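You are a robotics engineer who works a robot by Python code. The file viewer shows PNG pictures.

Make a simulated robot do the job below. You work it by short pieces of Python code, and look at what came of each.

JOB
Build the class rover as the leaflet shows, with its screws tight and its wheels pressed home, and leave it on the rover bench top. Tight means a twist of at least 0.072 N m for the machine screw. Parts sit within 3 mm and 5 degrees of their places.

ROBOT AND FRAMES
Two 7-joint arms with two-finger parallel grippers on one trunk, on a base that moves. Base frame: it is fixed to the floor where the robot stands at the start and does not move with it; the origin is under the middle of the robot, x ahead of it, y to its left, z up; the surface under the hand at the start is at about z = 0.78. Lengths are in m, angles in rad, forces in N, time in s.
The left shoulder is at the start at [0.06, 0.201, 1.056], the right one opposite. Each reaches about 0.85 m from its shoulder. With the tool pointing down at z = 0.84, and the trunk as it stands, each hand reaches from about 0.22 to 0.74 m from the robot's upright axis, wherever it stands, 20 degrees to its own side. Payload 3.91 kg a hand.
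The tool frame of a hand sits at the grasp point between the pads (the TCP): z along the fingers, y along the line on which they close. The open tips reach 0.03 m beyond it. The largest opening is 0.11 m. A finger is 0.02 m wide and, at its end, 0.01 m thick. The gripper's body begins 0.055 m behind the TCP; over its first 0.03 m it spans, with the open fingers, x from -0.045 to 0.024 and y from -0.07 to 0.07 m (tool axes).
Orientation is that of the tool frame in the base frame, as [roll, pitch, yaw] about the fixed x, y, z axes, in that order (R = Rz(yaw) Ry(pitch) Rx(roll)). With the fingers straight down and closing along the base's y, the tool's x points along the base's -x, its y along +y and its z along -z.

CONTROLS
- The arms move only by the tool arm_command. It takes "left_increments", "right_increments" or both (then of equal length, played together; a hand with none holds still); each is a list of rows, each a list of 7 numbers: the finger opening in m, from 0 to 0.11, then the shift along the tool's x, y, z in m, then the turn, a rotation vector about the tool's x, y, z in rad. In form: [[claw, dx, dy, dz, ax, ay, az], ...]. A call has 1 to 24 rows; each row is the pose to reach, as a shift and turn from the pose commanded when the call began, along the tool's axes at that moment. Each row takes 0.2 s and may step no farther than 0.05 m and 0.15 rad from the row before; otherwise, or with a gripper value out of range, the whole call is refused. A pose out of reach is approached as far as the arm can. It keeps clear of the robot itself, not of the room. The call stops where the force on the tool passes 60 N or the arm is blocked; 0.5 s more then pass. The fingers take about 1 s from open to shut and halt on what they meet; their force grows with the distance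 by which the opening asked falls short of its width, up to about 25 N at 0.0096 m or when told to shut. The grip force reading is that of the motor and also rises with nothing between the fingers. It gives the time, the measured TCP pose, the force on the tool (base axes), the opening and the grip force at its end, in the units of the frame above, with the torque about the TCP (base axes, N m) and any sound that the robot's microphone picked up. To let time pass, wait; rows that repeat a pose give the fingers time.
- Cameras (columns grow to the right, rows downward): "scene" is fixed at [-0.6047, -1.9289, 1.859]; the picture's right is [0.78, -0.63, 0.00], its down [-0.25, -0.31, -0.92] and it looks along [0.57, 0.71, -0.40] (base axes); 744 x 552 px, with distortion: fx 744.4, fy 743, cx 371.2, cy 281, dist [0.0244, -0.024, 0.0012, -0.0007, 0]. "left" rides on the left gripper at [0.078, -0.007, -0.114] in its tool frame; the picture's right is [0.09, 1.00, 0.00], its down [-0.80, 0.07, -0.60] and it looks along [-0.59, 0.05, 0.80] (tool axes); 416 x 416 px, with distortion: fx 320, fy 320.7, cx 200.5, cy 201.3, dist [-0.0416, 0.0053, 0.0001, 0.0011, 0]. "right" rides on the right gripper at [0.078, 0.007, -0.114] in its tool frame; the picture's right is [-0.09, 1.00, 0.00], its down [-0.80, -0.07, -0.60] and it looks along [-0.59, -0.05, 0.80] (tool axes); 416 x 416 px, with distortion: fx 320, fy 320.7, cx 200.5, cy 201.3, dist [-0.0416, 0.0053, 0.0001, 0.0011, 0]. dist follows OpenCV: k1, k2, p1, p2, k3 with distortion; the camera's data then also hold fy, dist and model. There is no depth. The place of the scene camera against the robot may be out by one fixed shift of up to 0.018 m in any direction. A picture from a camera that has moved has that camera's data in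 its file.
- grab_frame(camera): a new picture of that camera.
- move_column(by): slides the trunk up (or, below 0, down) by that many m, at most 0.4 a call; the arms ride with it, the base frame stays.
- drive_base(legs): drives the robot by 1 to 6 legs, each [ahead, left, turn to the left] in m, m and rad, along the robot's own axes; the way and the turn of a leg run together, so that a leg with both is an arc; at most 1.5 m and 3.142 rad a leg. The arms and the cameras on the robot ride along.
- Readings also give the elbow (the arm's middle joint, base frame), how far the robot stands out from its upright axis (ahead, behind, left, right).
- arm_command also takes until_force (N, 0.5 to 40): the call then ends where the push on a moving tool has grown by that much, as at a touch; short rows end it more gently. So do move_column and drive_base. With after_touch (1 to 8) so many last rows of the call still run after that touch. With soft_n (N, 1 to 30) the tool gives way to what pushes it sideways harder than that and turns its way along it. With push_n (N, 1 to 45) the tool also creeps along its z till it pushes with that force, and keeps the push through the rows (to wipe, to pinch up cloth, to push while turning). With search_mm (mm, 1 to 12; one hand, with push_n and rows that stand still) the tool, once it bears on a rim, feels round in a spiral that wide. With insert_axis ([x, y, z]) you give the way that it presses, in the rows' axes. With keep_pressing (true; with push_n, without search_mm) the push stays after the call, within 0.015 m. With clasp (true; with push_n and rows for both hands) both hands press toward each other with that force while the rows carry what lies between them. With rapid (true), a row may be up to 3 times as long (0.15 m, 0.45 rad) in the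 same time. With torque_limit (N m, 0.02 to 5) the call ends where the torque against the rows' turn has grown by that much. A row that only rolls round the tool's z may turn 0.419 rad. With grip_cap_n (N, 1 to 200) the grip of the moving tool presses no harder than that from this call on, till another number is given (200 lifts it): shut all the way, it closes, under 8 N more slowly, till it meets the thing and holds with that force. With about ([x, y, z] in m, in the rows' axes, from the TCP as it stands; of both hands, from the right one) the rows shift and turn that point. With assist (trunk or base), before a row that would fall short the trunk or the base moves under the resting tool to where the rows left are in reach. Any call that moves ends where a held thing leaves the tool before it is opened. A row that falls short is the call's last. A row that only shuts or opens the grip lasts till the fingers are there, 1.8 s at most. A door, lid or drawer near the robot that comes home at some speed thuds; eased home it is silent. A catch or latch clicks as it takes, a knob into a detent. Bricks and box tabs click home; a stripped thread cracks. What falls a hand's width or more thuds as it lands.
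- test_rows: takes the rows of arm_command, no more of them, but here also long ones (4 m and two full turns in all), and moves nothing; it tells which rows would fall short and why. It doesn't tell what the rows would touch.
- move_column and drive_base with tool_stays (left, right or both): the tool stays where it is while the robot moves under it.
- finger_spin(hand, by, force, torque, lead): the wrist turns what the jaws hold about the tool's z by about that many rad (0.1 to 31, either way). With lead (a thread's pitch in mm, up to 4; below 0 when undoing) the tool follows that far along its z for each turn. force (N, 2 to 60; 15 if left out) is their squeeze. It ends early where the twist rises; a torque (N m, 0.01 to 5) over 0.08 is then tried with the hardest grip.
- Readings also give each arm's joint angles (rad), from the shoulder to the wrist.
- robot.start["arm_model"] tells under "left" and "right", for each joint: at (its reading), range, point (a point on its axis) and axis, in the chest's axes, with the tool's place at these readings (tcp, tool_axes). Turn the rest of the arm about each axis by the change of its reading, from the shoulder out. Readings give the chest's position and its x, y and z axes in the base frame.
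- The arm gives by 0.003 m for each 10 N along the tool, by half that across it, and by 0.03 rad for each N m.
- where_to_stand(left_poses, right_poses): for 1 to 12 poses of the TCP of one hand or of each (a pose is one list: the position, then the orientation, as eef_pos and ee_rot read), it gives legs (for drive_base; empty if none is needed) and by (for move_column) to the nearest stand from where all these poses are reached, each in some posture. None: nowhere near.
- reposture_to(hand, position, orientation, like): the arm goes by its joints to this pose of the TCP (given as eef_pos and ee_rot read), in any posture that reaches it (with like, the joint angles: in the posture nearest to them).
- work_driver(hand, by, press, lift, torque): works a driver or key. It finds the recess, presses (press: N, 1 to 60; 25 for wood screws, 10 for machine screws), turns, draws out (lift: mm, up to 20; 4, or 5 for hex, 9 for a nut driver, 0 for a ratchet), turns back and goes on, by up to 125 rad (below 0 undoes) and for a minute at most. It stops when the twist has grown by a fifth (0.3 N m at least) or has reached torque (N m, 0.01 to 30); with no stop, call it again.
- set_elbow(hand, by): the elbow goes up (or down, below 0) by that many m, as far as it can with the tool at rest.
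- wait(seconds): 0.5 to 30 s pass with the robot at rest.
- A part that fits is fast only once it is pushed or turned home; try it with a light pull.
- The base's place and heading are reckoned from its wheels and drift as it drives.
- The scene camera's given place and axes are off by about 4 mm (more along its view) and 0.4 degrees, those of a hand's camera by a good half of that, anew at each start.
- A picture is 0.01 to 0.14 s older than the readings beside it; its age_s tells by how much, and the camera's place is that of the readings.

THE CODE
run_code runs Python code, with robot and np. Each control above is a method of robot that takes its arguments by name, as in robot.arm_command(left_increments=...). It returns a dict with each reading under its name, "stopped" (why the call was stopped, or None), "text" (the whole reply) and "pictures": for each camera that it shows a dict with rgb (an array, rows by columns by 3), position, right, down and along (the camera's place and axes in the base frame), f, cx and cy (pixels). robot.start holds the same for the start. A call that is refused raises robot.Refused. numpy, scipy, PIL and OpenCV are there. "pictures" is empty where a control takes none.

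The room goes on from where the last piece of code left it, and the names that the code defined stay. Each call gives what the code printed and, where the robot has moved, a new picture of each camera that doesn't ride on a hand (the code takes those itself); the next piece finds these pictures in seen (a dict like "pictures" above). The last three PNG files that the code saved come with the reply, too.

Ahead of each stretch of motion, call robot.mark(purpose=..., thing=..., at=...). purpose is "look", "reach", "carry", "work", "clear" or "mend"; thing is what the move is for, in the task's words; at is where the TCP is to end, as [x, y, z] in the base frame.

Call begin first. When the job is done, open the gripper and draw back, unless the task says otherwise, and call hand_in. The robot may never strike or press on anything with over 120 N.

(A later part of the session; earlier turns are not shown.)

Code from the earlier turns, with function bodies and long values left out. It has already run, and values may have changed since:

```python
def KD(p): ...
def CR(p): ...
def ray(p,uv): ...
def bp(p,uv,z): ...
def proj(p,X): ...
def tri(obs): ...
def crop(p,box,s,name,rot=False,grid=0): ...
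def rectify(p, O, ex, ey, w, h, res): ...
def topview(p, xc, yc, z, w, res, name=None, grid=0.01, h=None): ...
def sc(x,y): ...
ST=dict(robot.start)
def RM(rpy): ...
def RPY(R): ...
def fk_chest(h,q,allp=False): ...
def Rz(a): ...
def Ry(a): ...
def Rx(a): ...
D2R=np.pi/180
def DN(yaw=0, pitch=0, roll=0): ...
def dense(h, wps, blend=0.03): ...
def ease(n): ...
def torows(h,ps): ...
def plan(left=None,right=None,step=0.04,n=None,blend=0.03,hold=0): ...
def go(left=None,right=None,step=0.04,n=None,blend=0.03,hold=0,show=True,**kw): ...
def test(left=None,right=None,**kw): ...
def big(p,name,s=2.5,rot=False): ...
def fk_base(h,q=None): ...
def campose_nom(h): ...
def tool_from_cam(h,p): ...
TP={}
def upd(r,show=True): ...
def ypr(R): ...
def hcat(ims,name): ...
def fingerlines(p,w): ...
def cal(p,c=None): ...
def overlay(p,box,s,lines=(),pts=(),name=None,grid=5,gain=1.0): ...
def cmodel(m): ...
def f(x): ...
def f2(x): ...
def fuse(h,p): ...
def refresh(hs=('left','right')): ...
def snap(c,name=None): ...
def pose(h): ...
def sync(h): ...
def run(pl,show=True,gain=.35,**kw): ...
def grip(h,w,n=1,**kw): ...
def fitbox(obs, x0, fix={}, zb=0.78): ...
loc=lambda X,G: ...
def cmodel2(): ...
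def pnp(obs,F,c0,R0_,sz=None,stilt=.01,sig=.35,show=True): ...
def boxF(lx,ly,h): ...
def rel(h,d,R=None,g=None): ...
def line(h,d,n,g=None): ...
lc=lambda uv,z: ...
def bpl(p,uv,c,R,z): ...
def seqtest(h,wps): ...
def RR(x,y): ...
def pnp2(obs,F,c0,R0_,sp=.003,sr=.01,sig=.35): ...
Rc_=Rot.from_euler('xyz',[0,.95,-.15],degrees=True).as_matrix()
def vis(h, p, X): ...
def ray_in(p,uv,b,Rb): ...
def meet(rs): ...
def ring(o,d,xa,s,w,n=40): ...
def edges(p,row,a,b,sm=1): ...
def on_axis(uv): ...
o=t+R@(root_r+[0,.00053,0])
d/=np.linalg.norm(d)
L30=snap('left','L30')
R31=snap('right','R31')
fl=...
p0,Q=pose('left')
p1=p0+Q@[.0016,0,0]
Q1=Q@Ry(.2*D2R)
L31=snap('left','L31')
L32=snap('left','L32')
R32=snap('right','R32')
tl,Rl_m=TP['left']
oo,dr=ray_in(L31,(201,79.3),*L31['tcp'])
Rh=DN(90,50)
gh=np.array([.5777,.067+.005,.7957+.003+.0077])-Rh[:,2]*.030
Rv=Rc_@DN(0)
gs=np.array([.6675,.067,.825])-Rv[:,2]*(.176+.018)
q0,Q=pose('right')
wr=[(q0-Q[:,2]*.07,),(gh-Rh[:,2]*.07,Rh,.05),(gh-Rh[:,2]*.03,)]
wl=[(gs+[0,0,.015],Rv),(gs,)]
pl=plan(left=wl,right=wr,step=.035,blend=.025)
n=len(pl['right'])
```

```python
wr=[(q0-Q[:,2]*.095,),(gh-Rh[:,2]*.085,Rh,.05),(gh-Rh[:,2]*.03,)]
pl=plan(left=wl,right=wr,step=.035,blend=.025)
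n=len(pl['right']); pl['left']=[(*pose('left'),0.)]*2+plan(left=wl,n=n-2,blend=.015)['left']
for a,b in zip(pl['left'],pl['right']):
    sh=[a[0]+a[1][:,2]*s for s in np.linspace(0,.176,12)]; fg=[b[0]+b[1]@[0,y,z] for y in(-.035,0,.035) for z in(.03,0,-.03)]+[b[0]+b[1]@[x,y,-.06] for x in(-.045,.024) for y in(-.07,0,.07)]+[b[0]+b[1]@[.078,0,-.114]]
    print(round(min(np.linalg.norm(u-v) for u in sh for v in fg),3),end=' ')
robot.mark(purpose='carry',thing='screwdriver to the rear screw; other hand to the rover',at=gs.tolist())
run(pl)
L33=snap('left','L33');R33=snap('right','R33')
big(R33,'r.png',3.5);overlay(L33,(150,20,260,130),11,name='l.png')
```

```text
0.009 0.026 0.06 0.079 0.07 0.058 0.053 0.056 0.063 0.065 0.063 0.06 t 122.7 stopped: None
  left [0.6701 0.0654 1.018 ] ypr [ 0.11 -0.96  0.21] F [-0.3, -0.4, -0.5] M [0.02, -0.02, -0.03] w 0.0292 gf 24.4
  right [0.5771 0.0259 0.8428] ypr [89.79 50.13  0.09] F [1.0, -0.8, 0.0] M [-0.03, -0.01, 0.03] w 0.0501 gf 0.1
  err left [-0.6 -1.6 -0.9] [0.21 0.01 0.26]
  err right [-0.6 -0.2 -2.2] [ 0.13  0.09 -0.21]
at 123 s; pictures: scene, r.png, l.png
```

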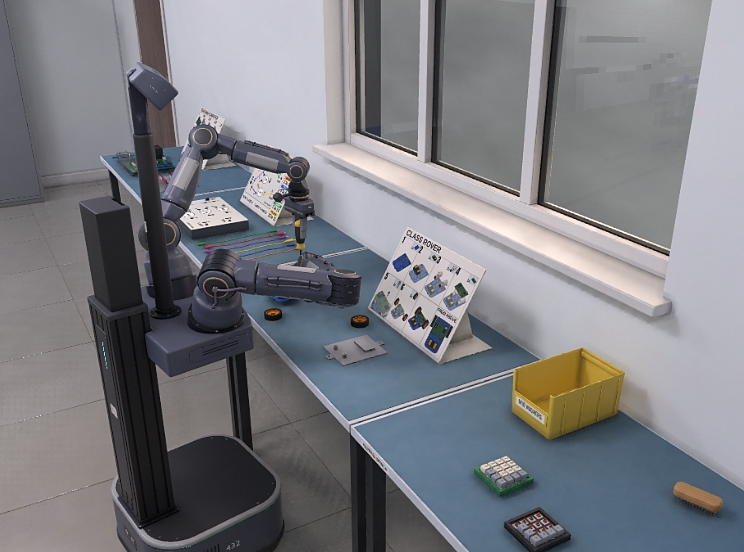

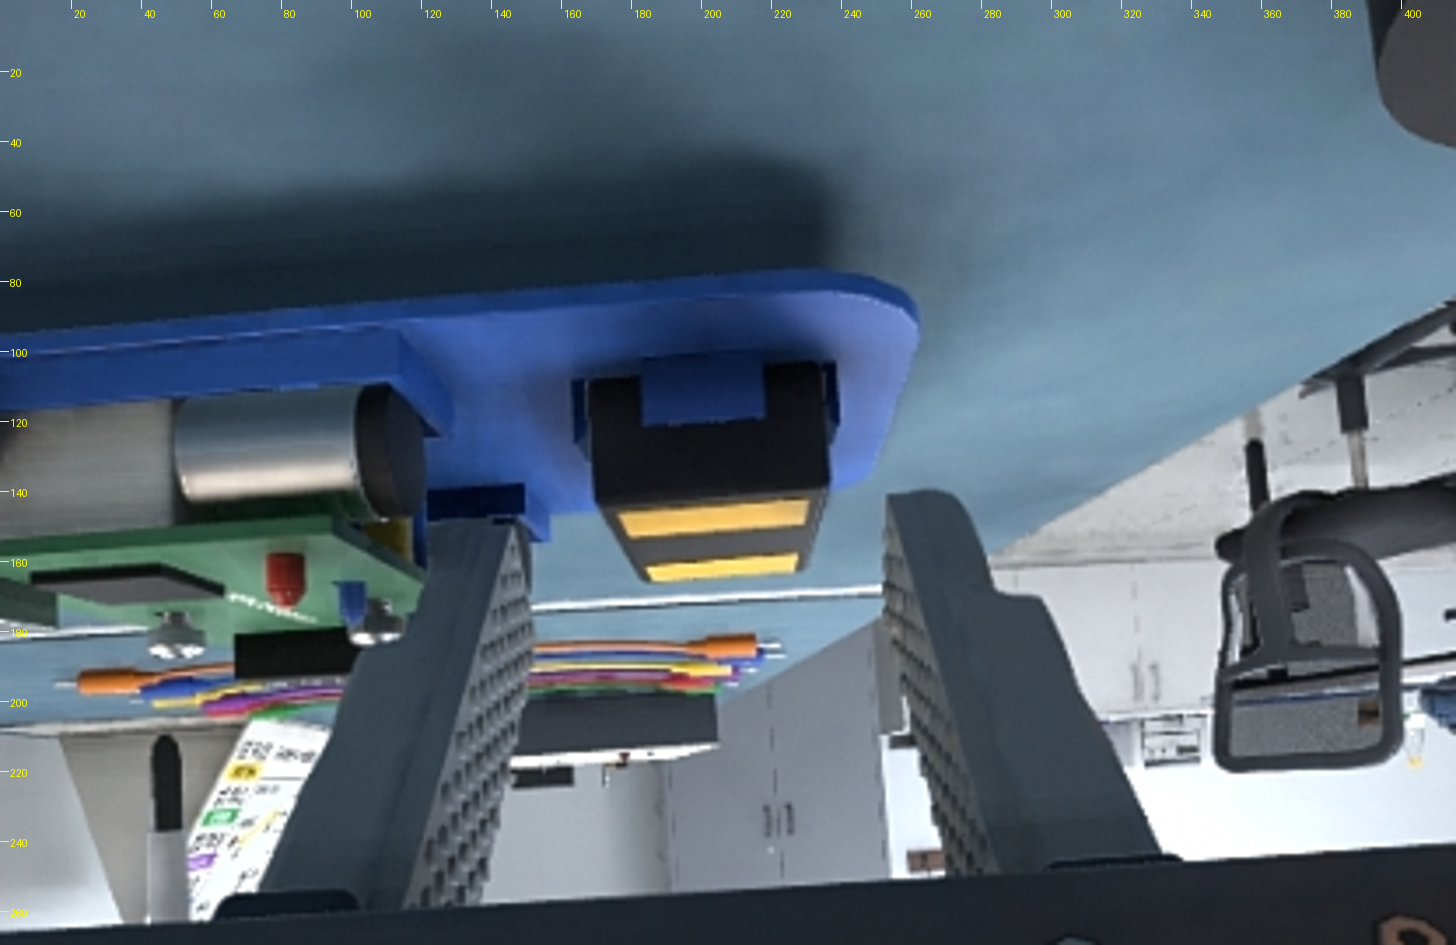

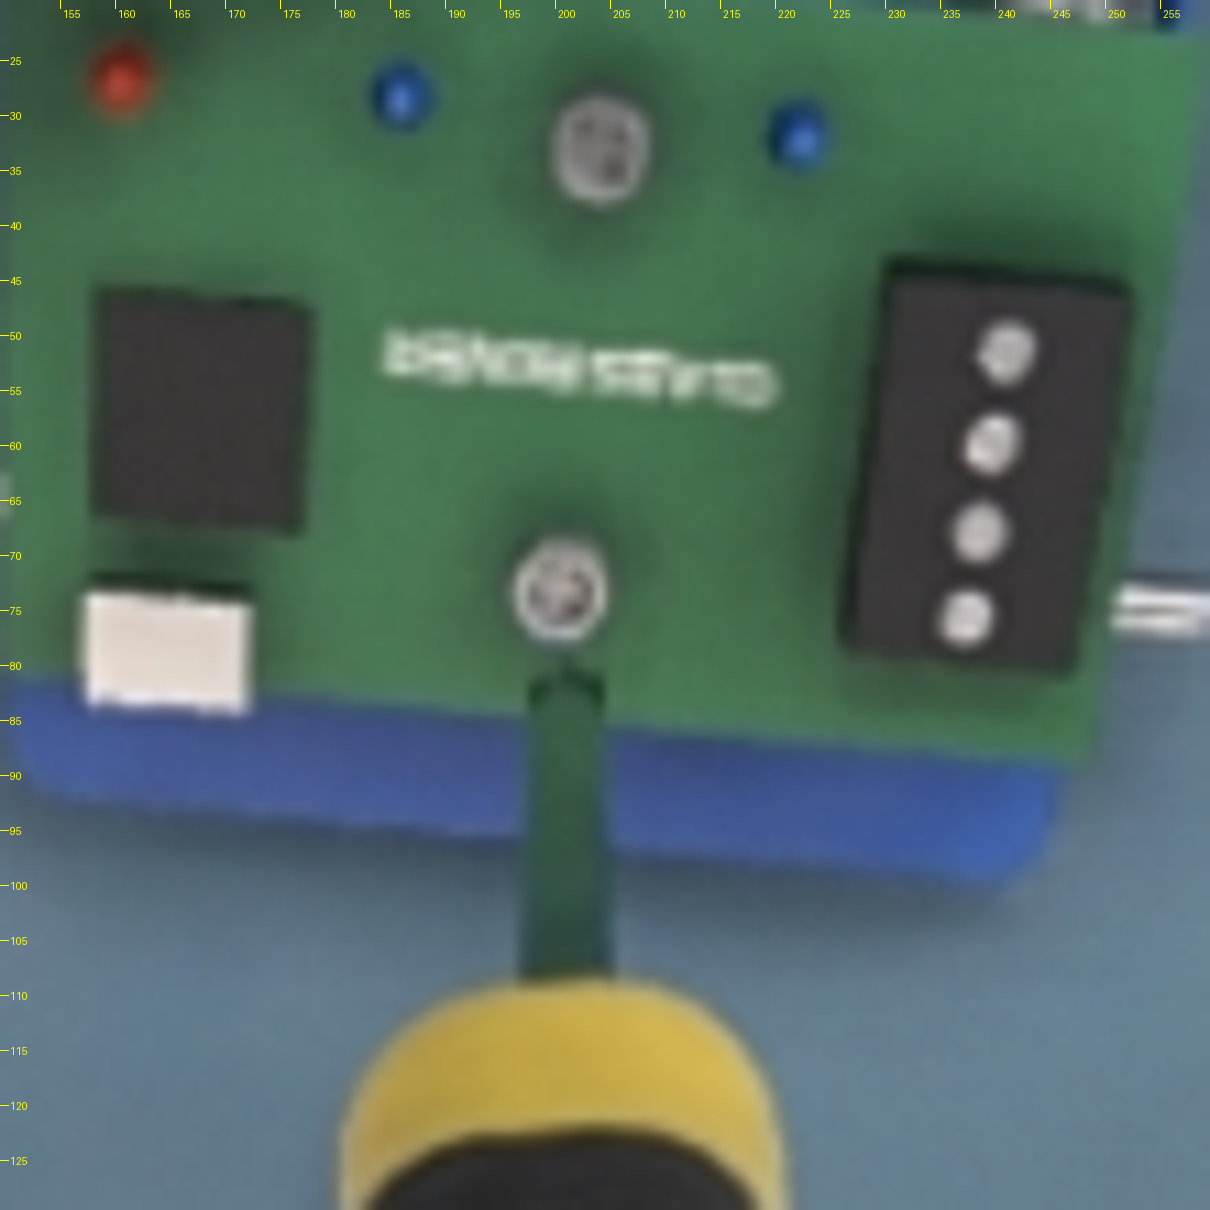

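```python
BF=boxF(.0311,.061,.0165)
bb,Rbb=pnp([(R33,{(1,-1,0):(168,108.3),(-1,-1,0):(235,103.3),(1,-1,1):(169.7,143.5),(-1,-1,1):(236.8,138.7),(1,1,1):(183.7,165.8),(-1,1,1):(228.5,162.5)})],BF,[.5777,.067,.7957],Rc_,sz=.002,stilt=.004)
overlay(R33,(25,140,135,245),12,name='a.png',gain=1.2)
tipp=tri([(R33,(47.2,209)),(L33,(201,79.3))]);print('tip',tipp,L33['tcp'][1].T@(tipp[0]-L33['tcp'][0])*1000)
print('rear head',tri([(R33,(50.2,186)),(L33,(200.5,73.3))]),'front head',tri([(R33,(107.7,182)),(L33,(204.2,33.3))]))
```

```text
pos [0.5752 0.0691 0.7994] rot [ 0.08  0.74 -1.2 ] rms px 0.59 sd mm [0.1  0.62 0.18]
tip (array([0.6677, 0.0667, 0.8401]), array([0.0009, 0.0009])) [ -0.518    0.6382 177.9122]
rear head (array([0.6654, 0.0663, 0.8273]), array([0.0011, 0.0011])) front head (array([0.6318, 0.0663, 0.8275]), array([0.0012, 0.0012]))
at 123 s; pictures: a.png
```

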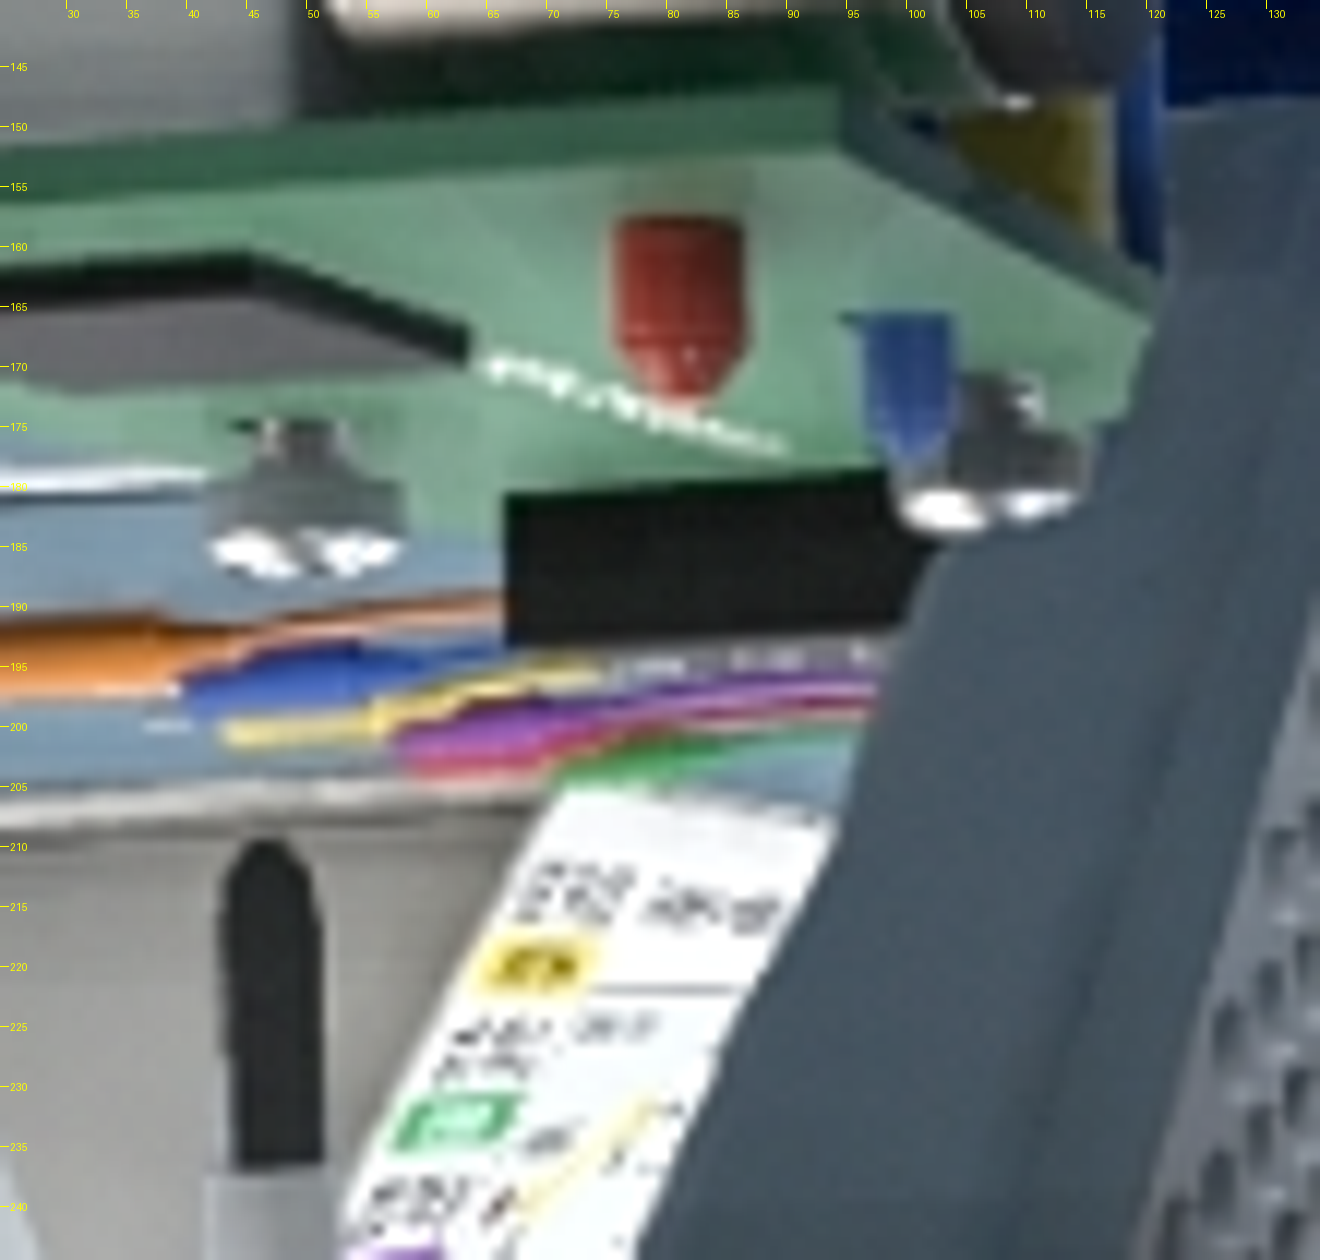

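```python
gh=np.array([.5754,.068+.005,.7992+.003+.0077])-Rh[:,2]*.030
g=vis('right',R33,gh)
robot.mark(purpose='reach',thing='rover (steadying it by the battery)',at=gh.tolist())
Rh2=DN(89.7,50)
go(right=[(g-Rh[:,2]*.015,Rh2,.043),(g,)],n=4,blend=.005)
grip('right',.015)
L34=snap('left','L34');R34=snap('right','R34')
big(R34,'r.png',3.5);hcat([overlay(R34,(0,170,110,260),9,gain=1.2),overlay(L34,(180,20,225,110),9)],'l.png')
```

```text
t 123.9 stopped: None
  left [0.6701 0.0655 1.0182] ypr [ 0.11 -0.96  0.14] F [0.3, 0.0, -0.1] M [0.02, 0.0, 0.01] w 0.0292 gf 24.6
  right [0.5759 0.0506 0.8305] ypr [89.71 50.1   0.16] F [0.0, 0.1, 0.6] M [0.04, -0.04, 0.04] w 0.0432 gf 0.0
  err right [ 0.1  0.4 -0.1] [0.1  0.16 0.01]
t 124.9 stopped: None
  left [0.67   0.0655 1.0182] ypr [ 0.12 -0.96  0.2 ] F [0.7, -0.6, 0.1] M [0.03, 0.02, -0.02] w 0.0292 gf 24.6
  right [0.5759 0.0512 0.8316] ypr [89.83 49.9  -0.13] F [0.2, 0.1, 0.1] M [-0.01, 0.04, 0.01] w 0.031 gf 24.9
  err right [0.1 0.9 1. ] [-0.14 -0.18  0.13]
at 125 s; pictures: scene, r.png, l.png
```

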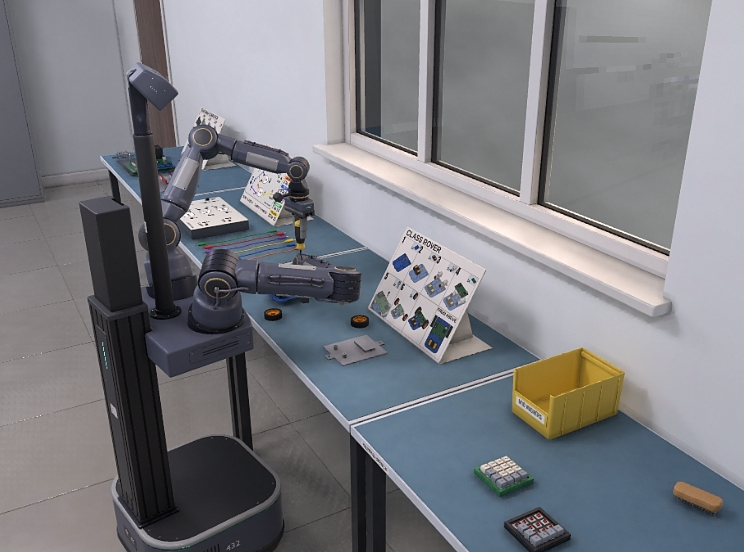

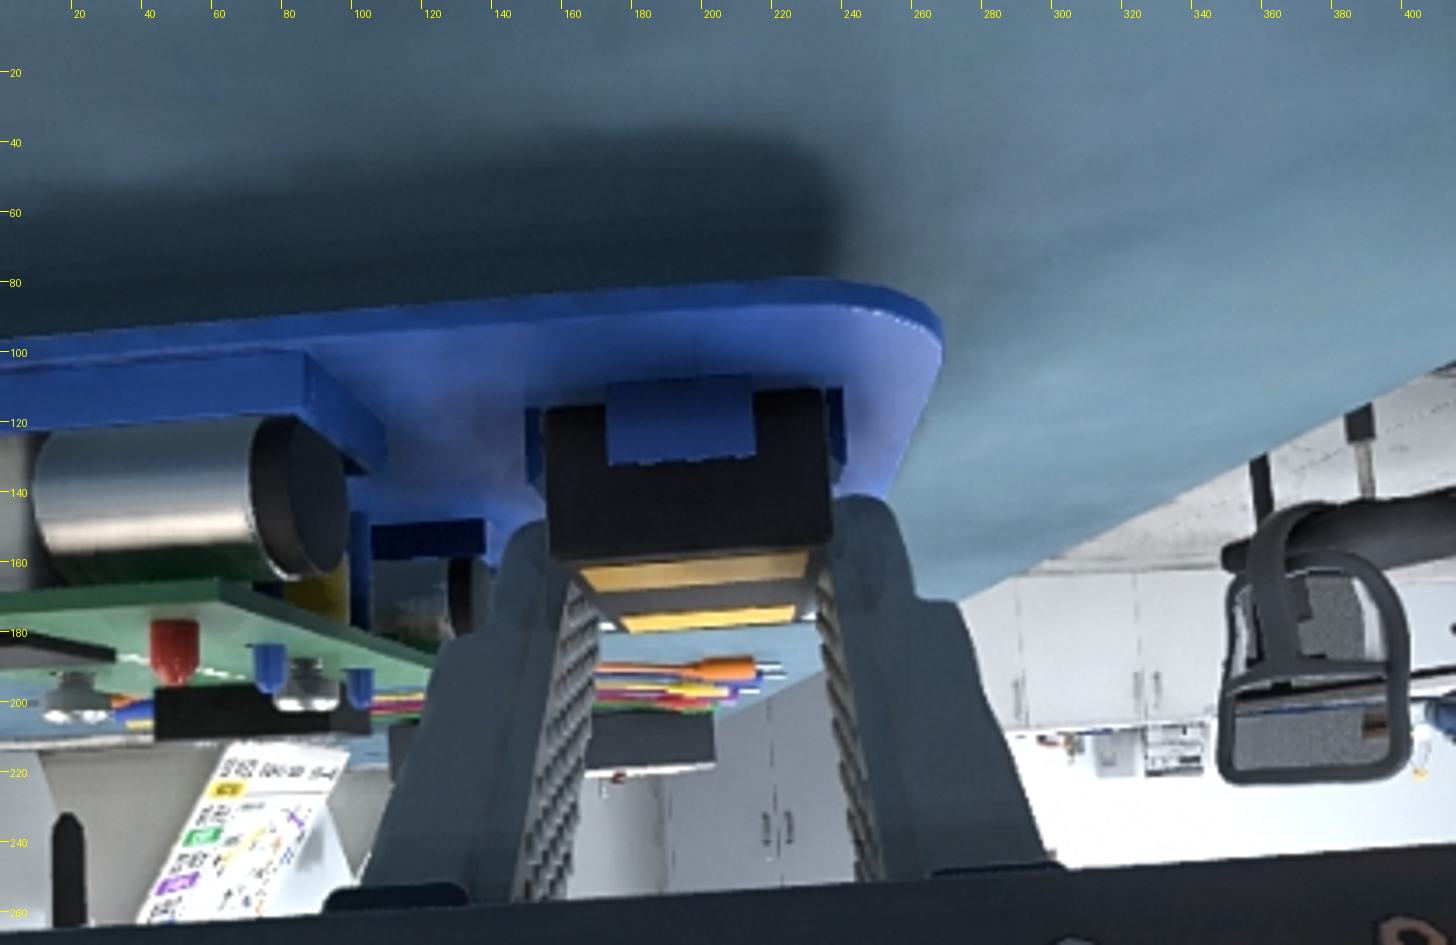

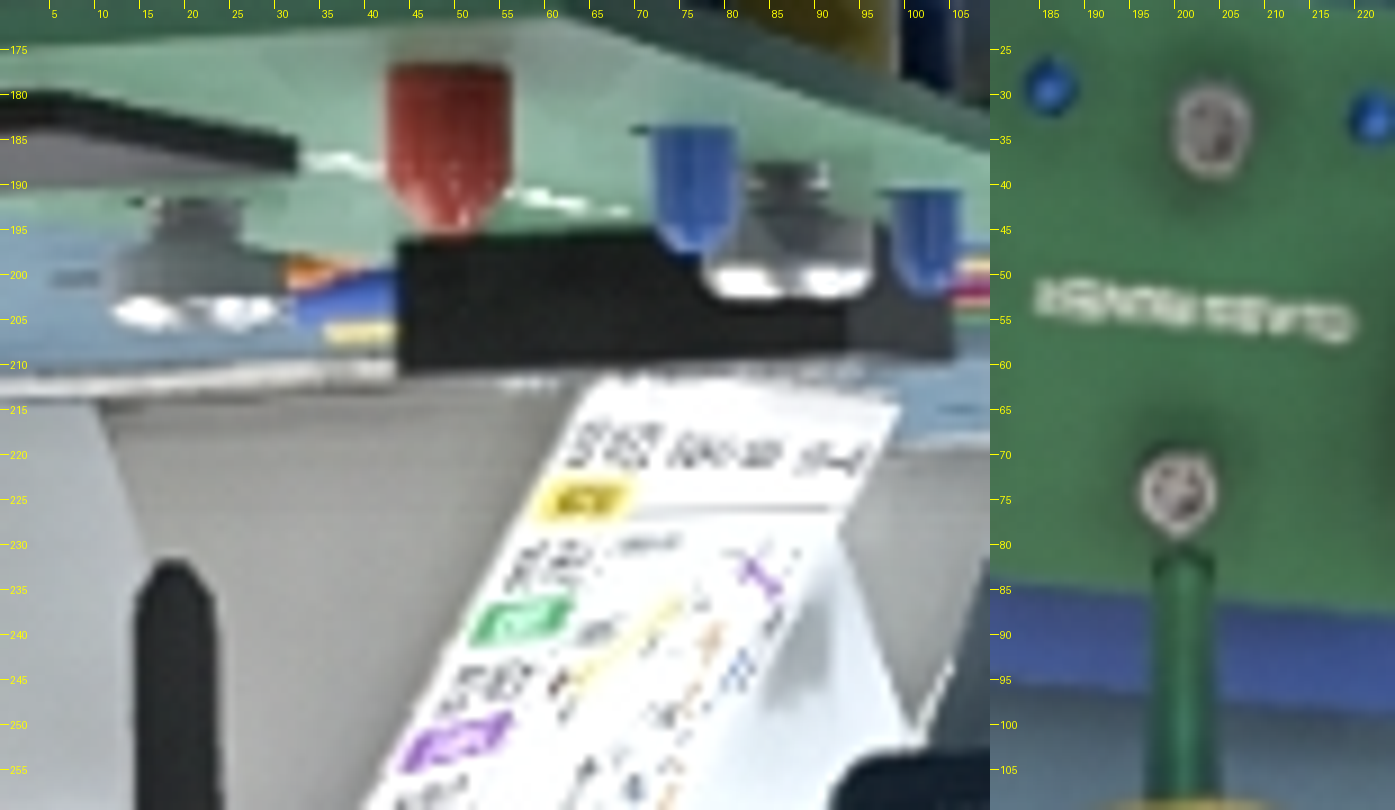

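```python
tp=tri([(R34,(18.8,231.6)),(L34,(201,79.3))]);hd=tri([(R34,(21.3,205.3)),(L34,(200.4,74.3))]);hf=tri([(R34,(87,202)),(L34,(204.2,34.3))]);print(tp,hd,hf)
dv=hd[0]-Rv[:,2]*.005-tp[0]; print(dv*1000)
robot.mark(purpose='reach',thing='rear screw',at=(TP['left'][0]+dv).tolist())
go(left=[(pose('left')[0]+dv,)],n=3)
L35=snap('left','L35');R35=snap('right','R35')
hcat([overlay(R35,(0,180,50,240),14,gain=1.2),overlay(L35,(180,55,225,105),16,gain=1.4)],'l.png')
```

```text
(array([0.6674, 0.0668, 0.841 ]), array([0.0008, 0.0008])) (array([0.666 , 0.0664, 0.8283]), array([0.0012, 0.0012])) (array([0.6324, 0.0664, 0.8289]), array([0.0011, 0.0011]))
[-1.4014 -0.3886 -7.6694]
t 125.7 stopped: None
  left [0.6692 0.0659 1.0112] ypr [ 0.13 -0.98  0.17] F [-0.6, -0.2, 0.7] M [-0.01, 0.04, 0.03] w 0.0292 gf 24.4
  right [0.576  0.0512 0.8316] ypr [89.82 49.9  -0.12] F [-0.9, 0.3, -0.2] M [0.0, 0.03, 0.02] w 0.031 gf 25.2
  err left [ 0.  -0.2  0.2] [0.09 0.02 0.18]
at 126 s; pictures: scene, l.png
```

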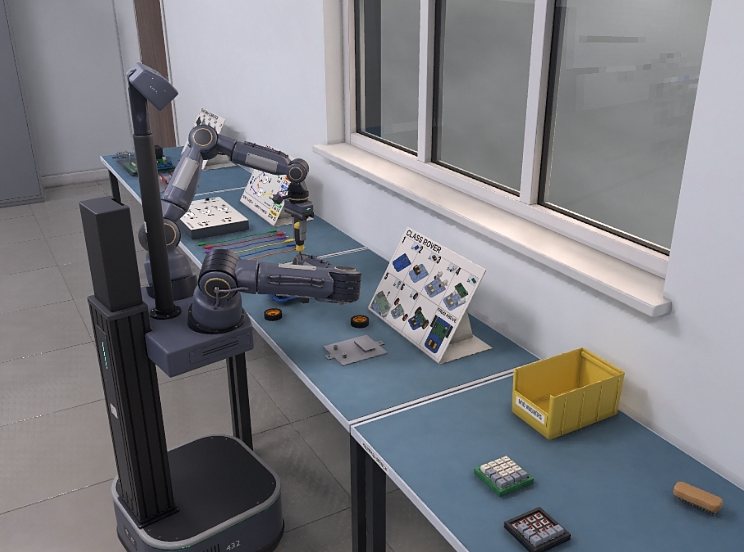

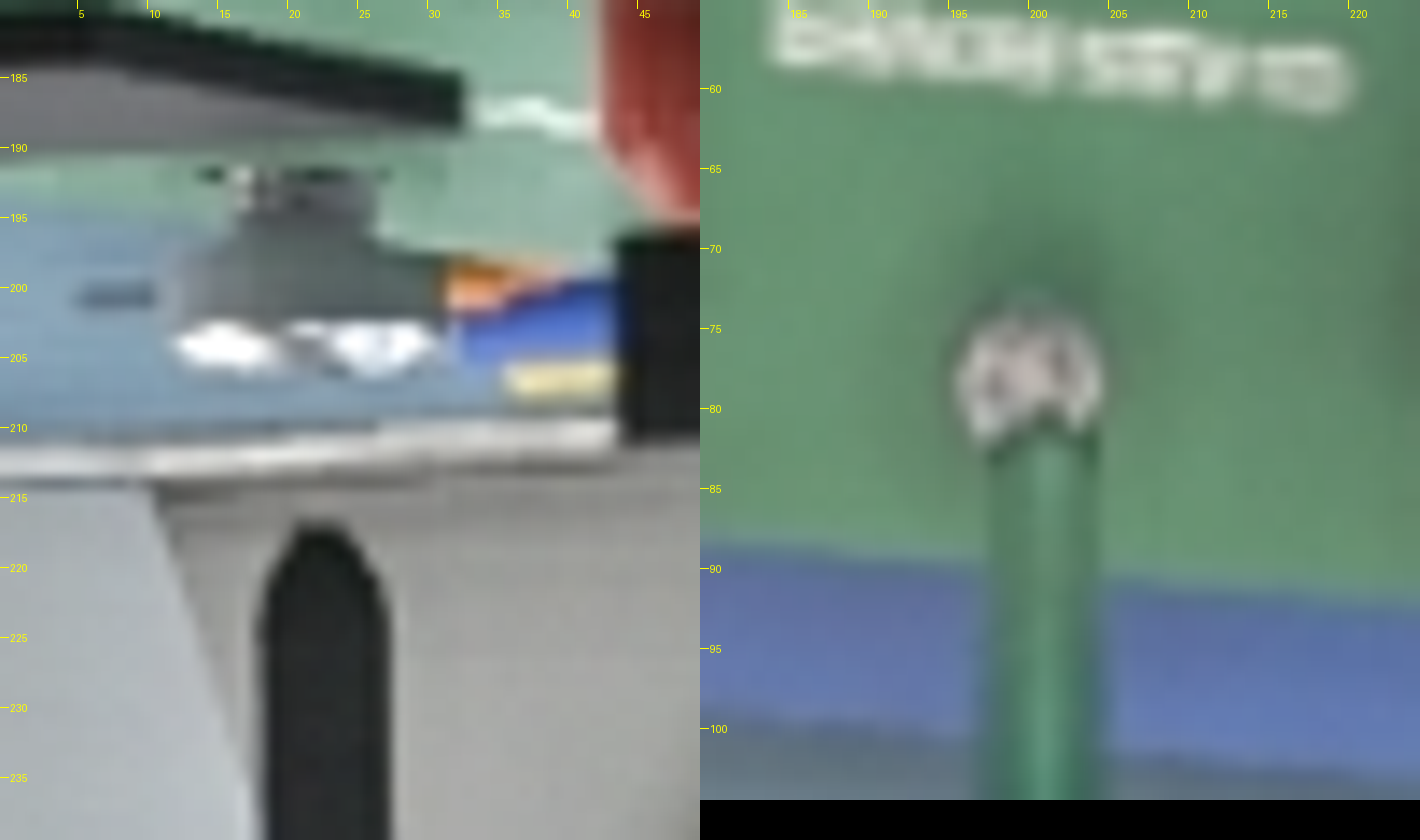

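```python
robot.mark(purpose='work',thing='rear screw',at=(TP['left'][0]-[0,0,.011]).tolist())
r=robot.work_driver(hand='left',by=45,press=10,lift=4,torque=0.12)
upd(r);sync('left')
print([k for k in r.keys()]); print(ST['left_joint angles'])
L36=snap('left','L36');R36=snap('right','R36')
overlay(R36,(0,165,110,260),12,gain=1.2,name='r.png');big(L36,'l.png',3)
```

```text
t 186.0 stopped: None
  left [0.6696 0.0669 1.0056] ypr [168.07   0.75   0.05] F [0.0, 0.3, -0.4] M [0.01, -0.02, 0.02] w 0.0292 gf 25.1
  right [0.5761 0.0511 0.8315] ypr [89.81 49.9  -0.13] F [0.0, 0.2, 0.2] M [0.0, 0.03, 0.01] w 0.031 gf 24.7
  > turned: 17.61
['stopped', 'text', 't', 'left_eef_pos', 'left_ee_rot', 'left_contact_force', 'left_moment', 'left_grip_width', 'left_finger_force', 'left_joint angles', 'left_elbow', 'right_eef_pos', 'right_ee_rot', 'right_contact_force', 'right_moment', 'right_grip_width', 'right_finger_force', 'right_joint angles', 'right_elbow', 'trunk travel left (down, up)', 'robot x, y, heading', 'stands out', 'chest position', 'chest axes', 'turned', 'pictures']
[0.073, 0.777, 0.737, 1.475, -0.799, 1.37, -2.489]
at 186 s; pictures: scene, r.png, l.png
```

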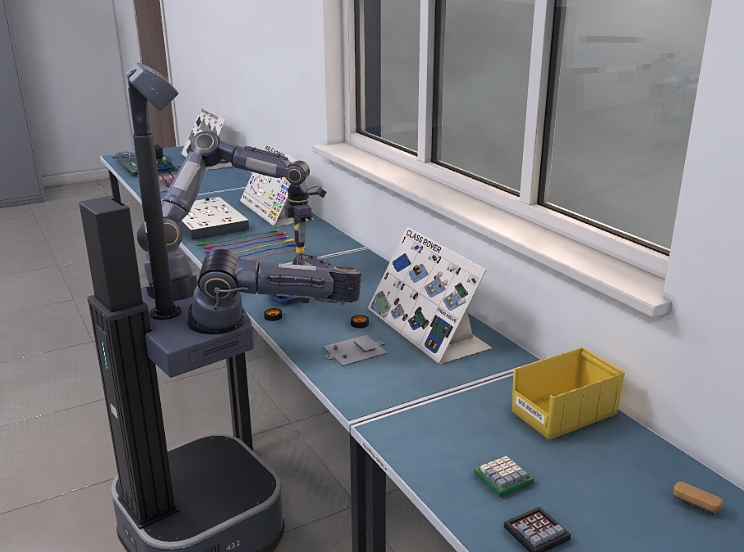

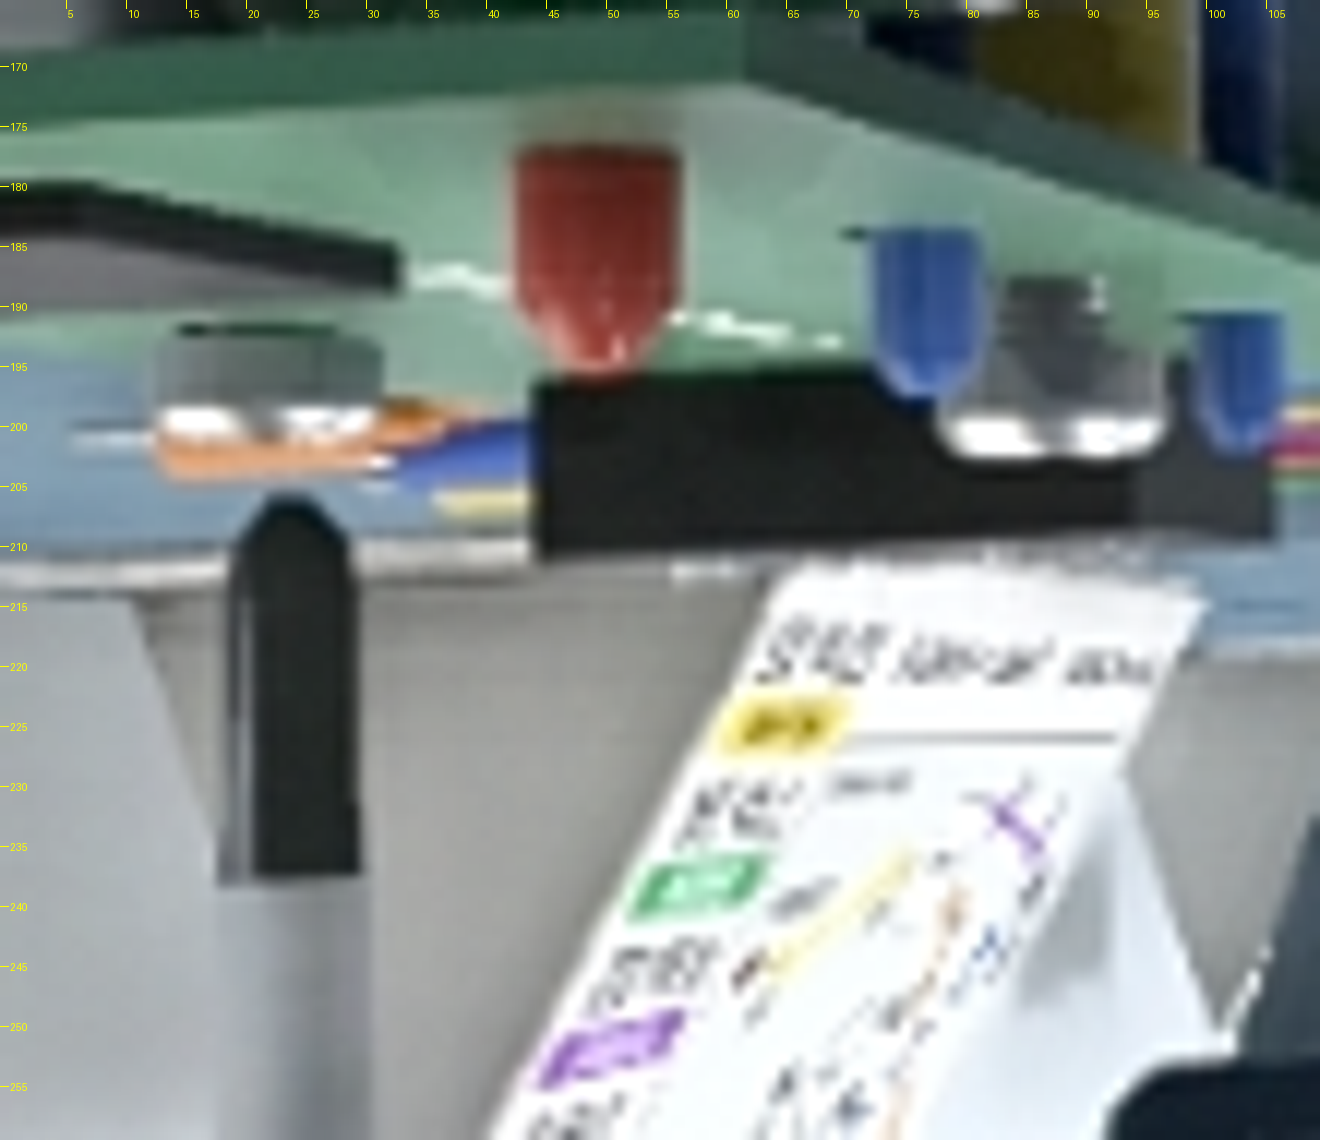

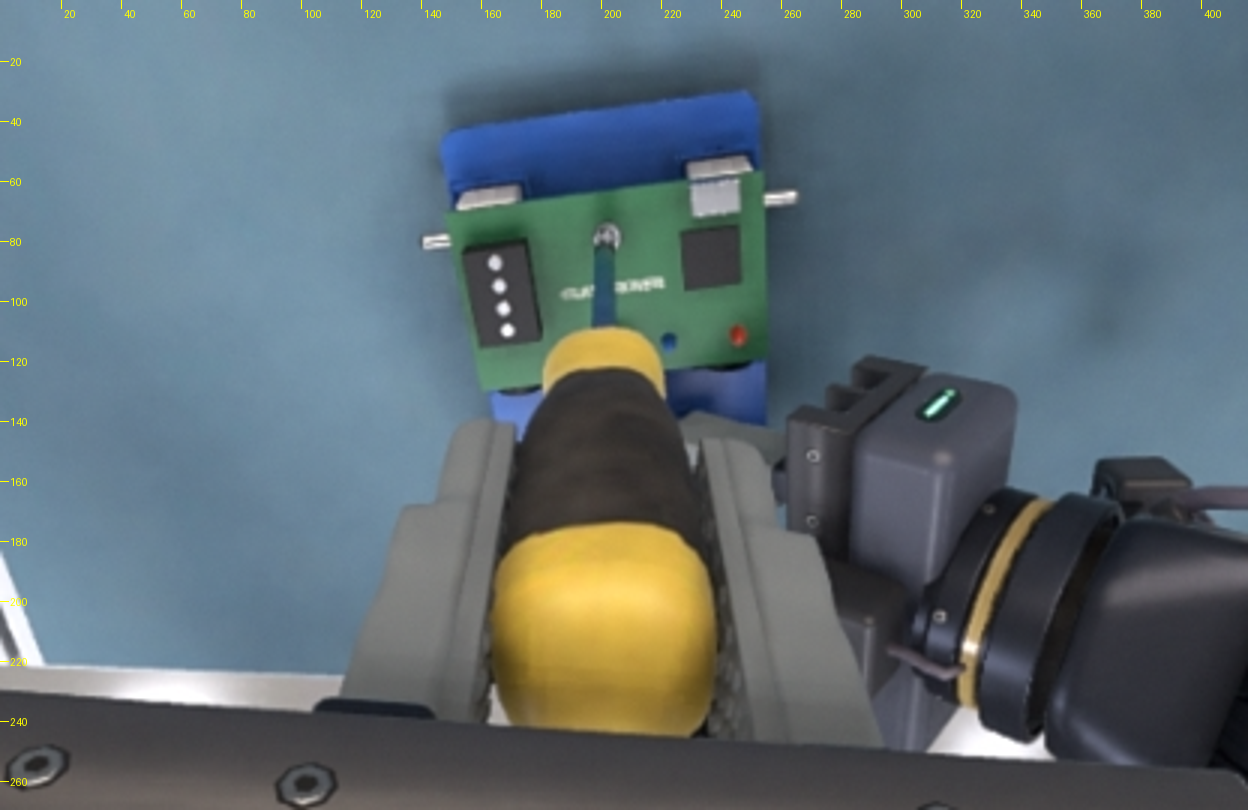

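```python
r=robot.work_driver(hand='left',by=20,press=10,lift=4,torque=0.12)
upd(r);sync('left');print(ST['left_joint angles'])
L37=snap('left','L37');R37=snap('right','R37')
overlay(R37,(0,165,110,260),12,gain=1.2,name='r.png');big(L37,'l.png',3)
```

```text
t 210.1 stopped: the twist has grown
  left [0.6691 0.0669 0.9993] ypr [-125.97    0.36   -0.84] F [0.4, -0.4, 0.3] M [-0.04, 0.01, -0.02] w 0.0292 gf 24.9
  right [0.5761 0.051  0.8316] ypr [89.77 49.9  -0.17] F [-0.4, -0.7, 0.5] M [0.01, -0.03, -0.01] w 0.031 gf 25.0
  > turned: 8.343
  > stopped: the twist has grown
[-0.096, 0.707, 0.442, 1.482, -0.623, 1.258, -1.45]
at 210 s; pictures: scene, r.png, l.png
```

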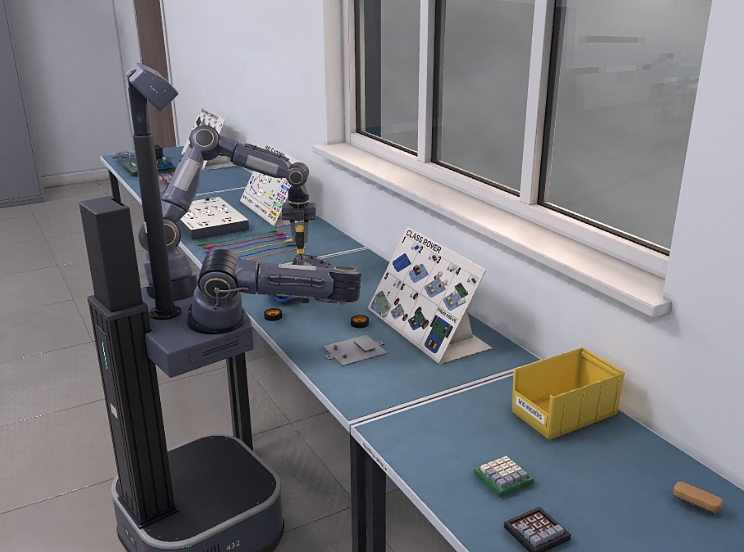

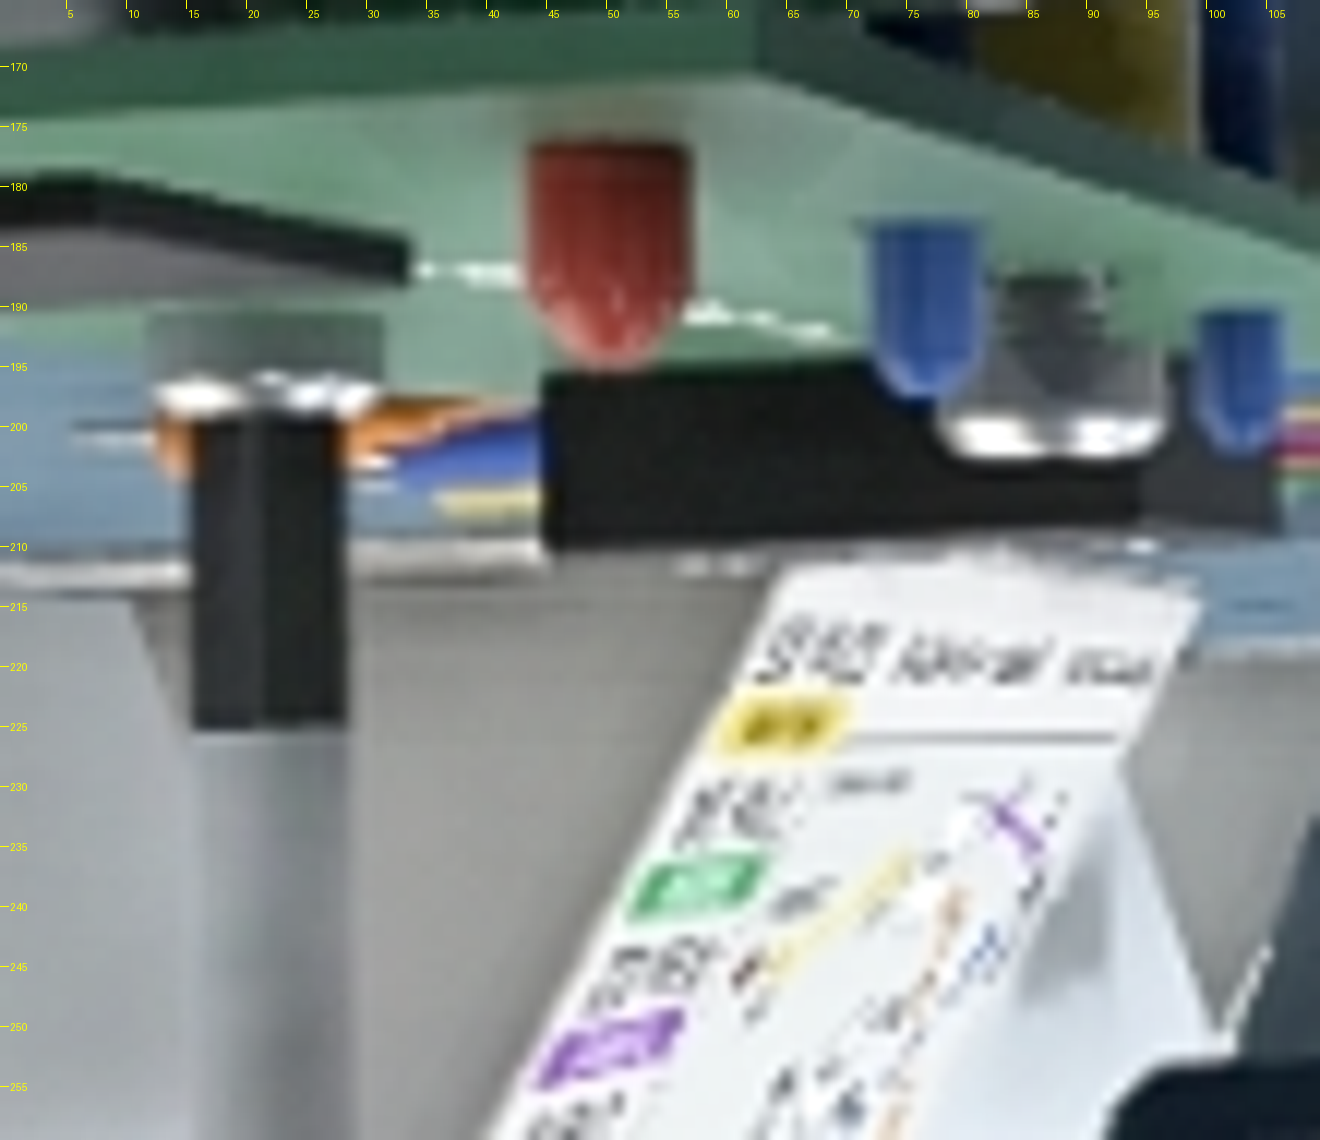

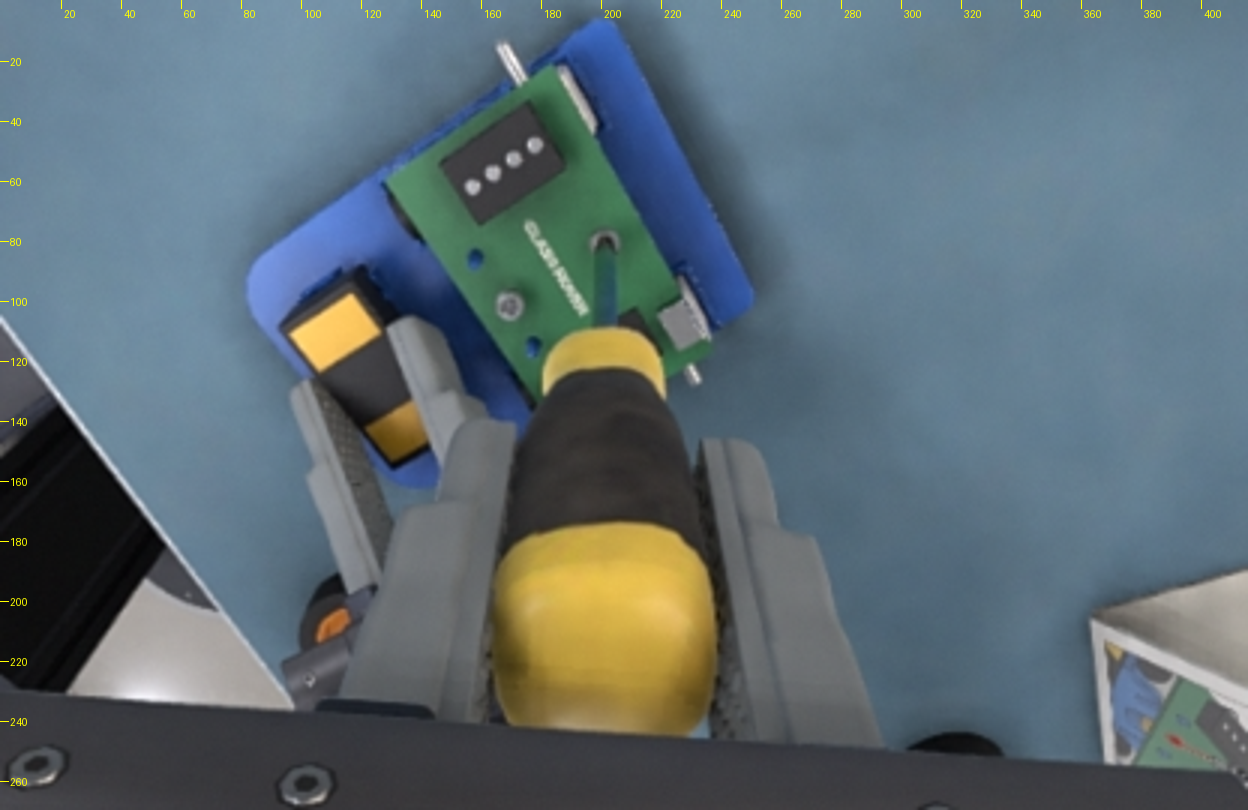

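```python
y0=ypr(TP['left'][1])[0]
r=robot.arm_command(left_increments=[[0,0,0,0,0,0,0]]*4+[[0,0,0,0,0,0,.025*(i+1)] for i in range(12)],push_n=10,torque_limit=0.10)
upd(r);sync('left');print('turned deg',y0-ypr(TP['left'][1])[0])
```

```text
t 214.1 stopped: stopped in row 14 (left hand): the torque grew by the amount asked; the commanded pose is now the measured one
  left [0.6698 0.0674 0.9996] ypr [-137.28    0.73   -0.74] F [-0.6, -0.5, -0.5] M [-0.06, -0.04, 0.04] w 0.0292 gf 24.9
  right [0.5762 0.0511 0.8316] ypr [89.72 49.89 -0.12] F [0.9, 0.1, -0.3] M [0.0, -0.04, -0.06] w 0.031 gf 25.0
  > stopped in row 14 (left hand): the torque grew by the amount asked; the commanded pose is now the measured one
turned deg 11.310000000000002
at 214 s; pictures: scene
```

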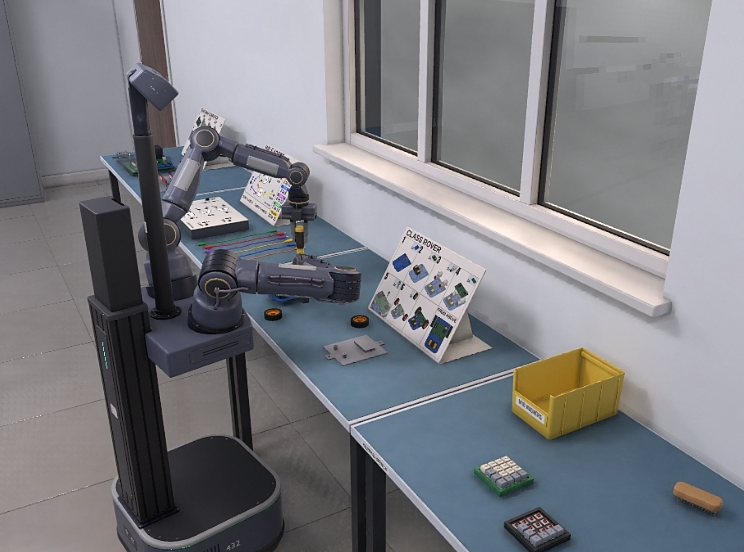

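```python
p0,Q=pose('left'); up=-Rv[:,2]
g=p0+(hf[0]-hd[0])+up*.0113
robot.mark(purpose='reach',thing='front screw',at=g.tolist())
go(left=[(p0+up*.014,),(g+up*.003,),(g,)],step=.015,blend=.004)
L38=snap('left','L38');R38=snap('right','R38')
hcat([overlay(R38,(60,180,110,240),14,gain=1.2),overlay(L38,(180,55,225,105),16,gain=1.4)],'l.png')
```

```text
t 215.6 stopped: None
  left [0.636  0.0653 1.0125] ypr [-137.37    0.64   -0.74] F [-0.8, -0.1, -0.4] M [0.0, 0.01, 0.01] w 0.0292 gf 24.8
  right [0.5761 0.051  0.8316] ypr [89.81 49.89 -0.13] F [-1.3, -0.8, 0.7] M [-0.01, -0.02, -0.03] w 0.031 gf 24.9
  err left [-0.4 -2.2  1.1] [ 0.06 -0.07 -0.09]
at 216 s; pictures: scene, l.png
```

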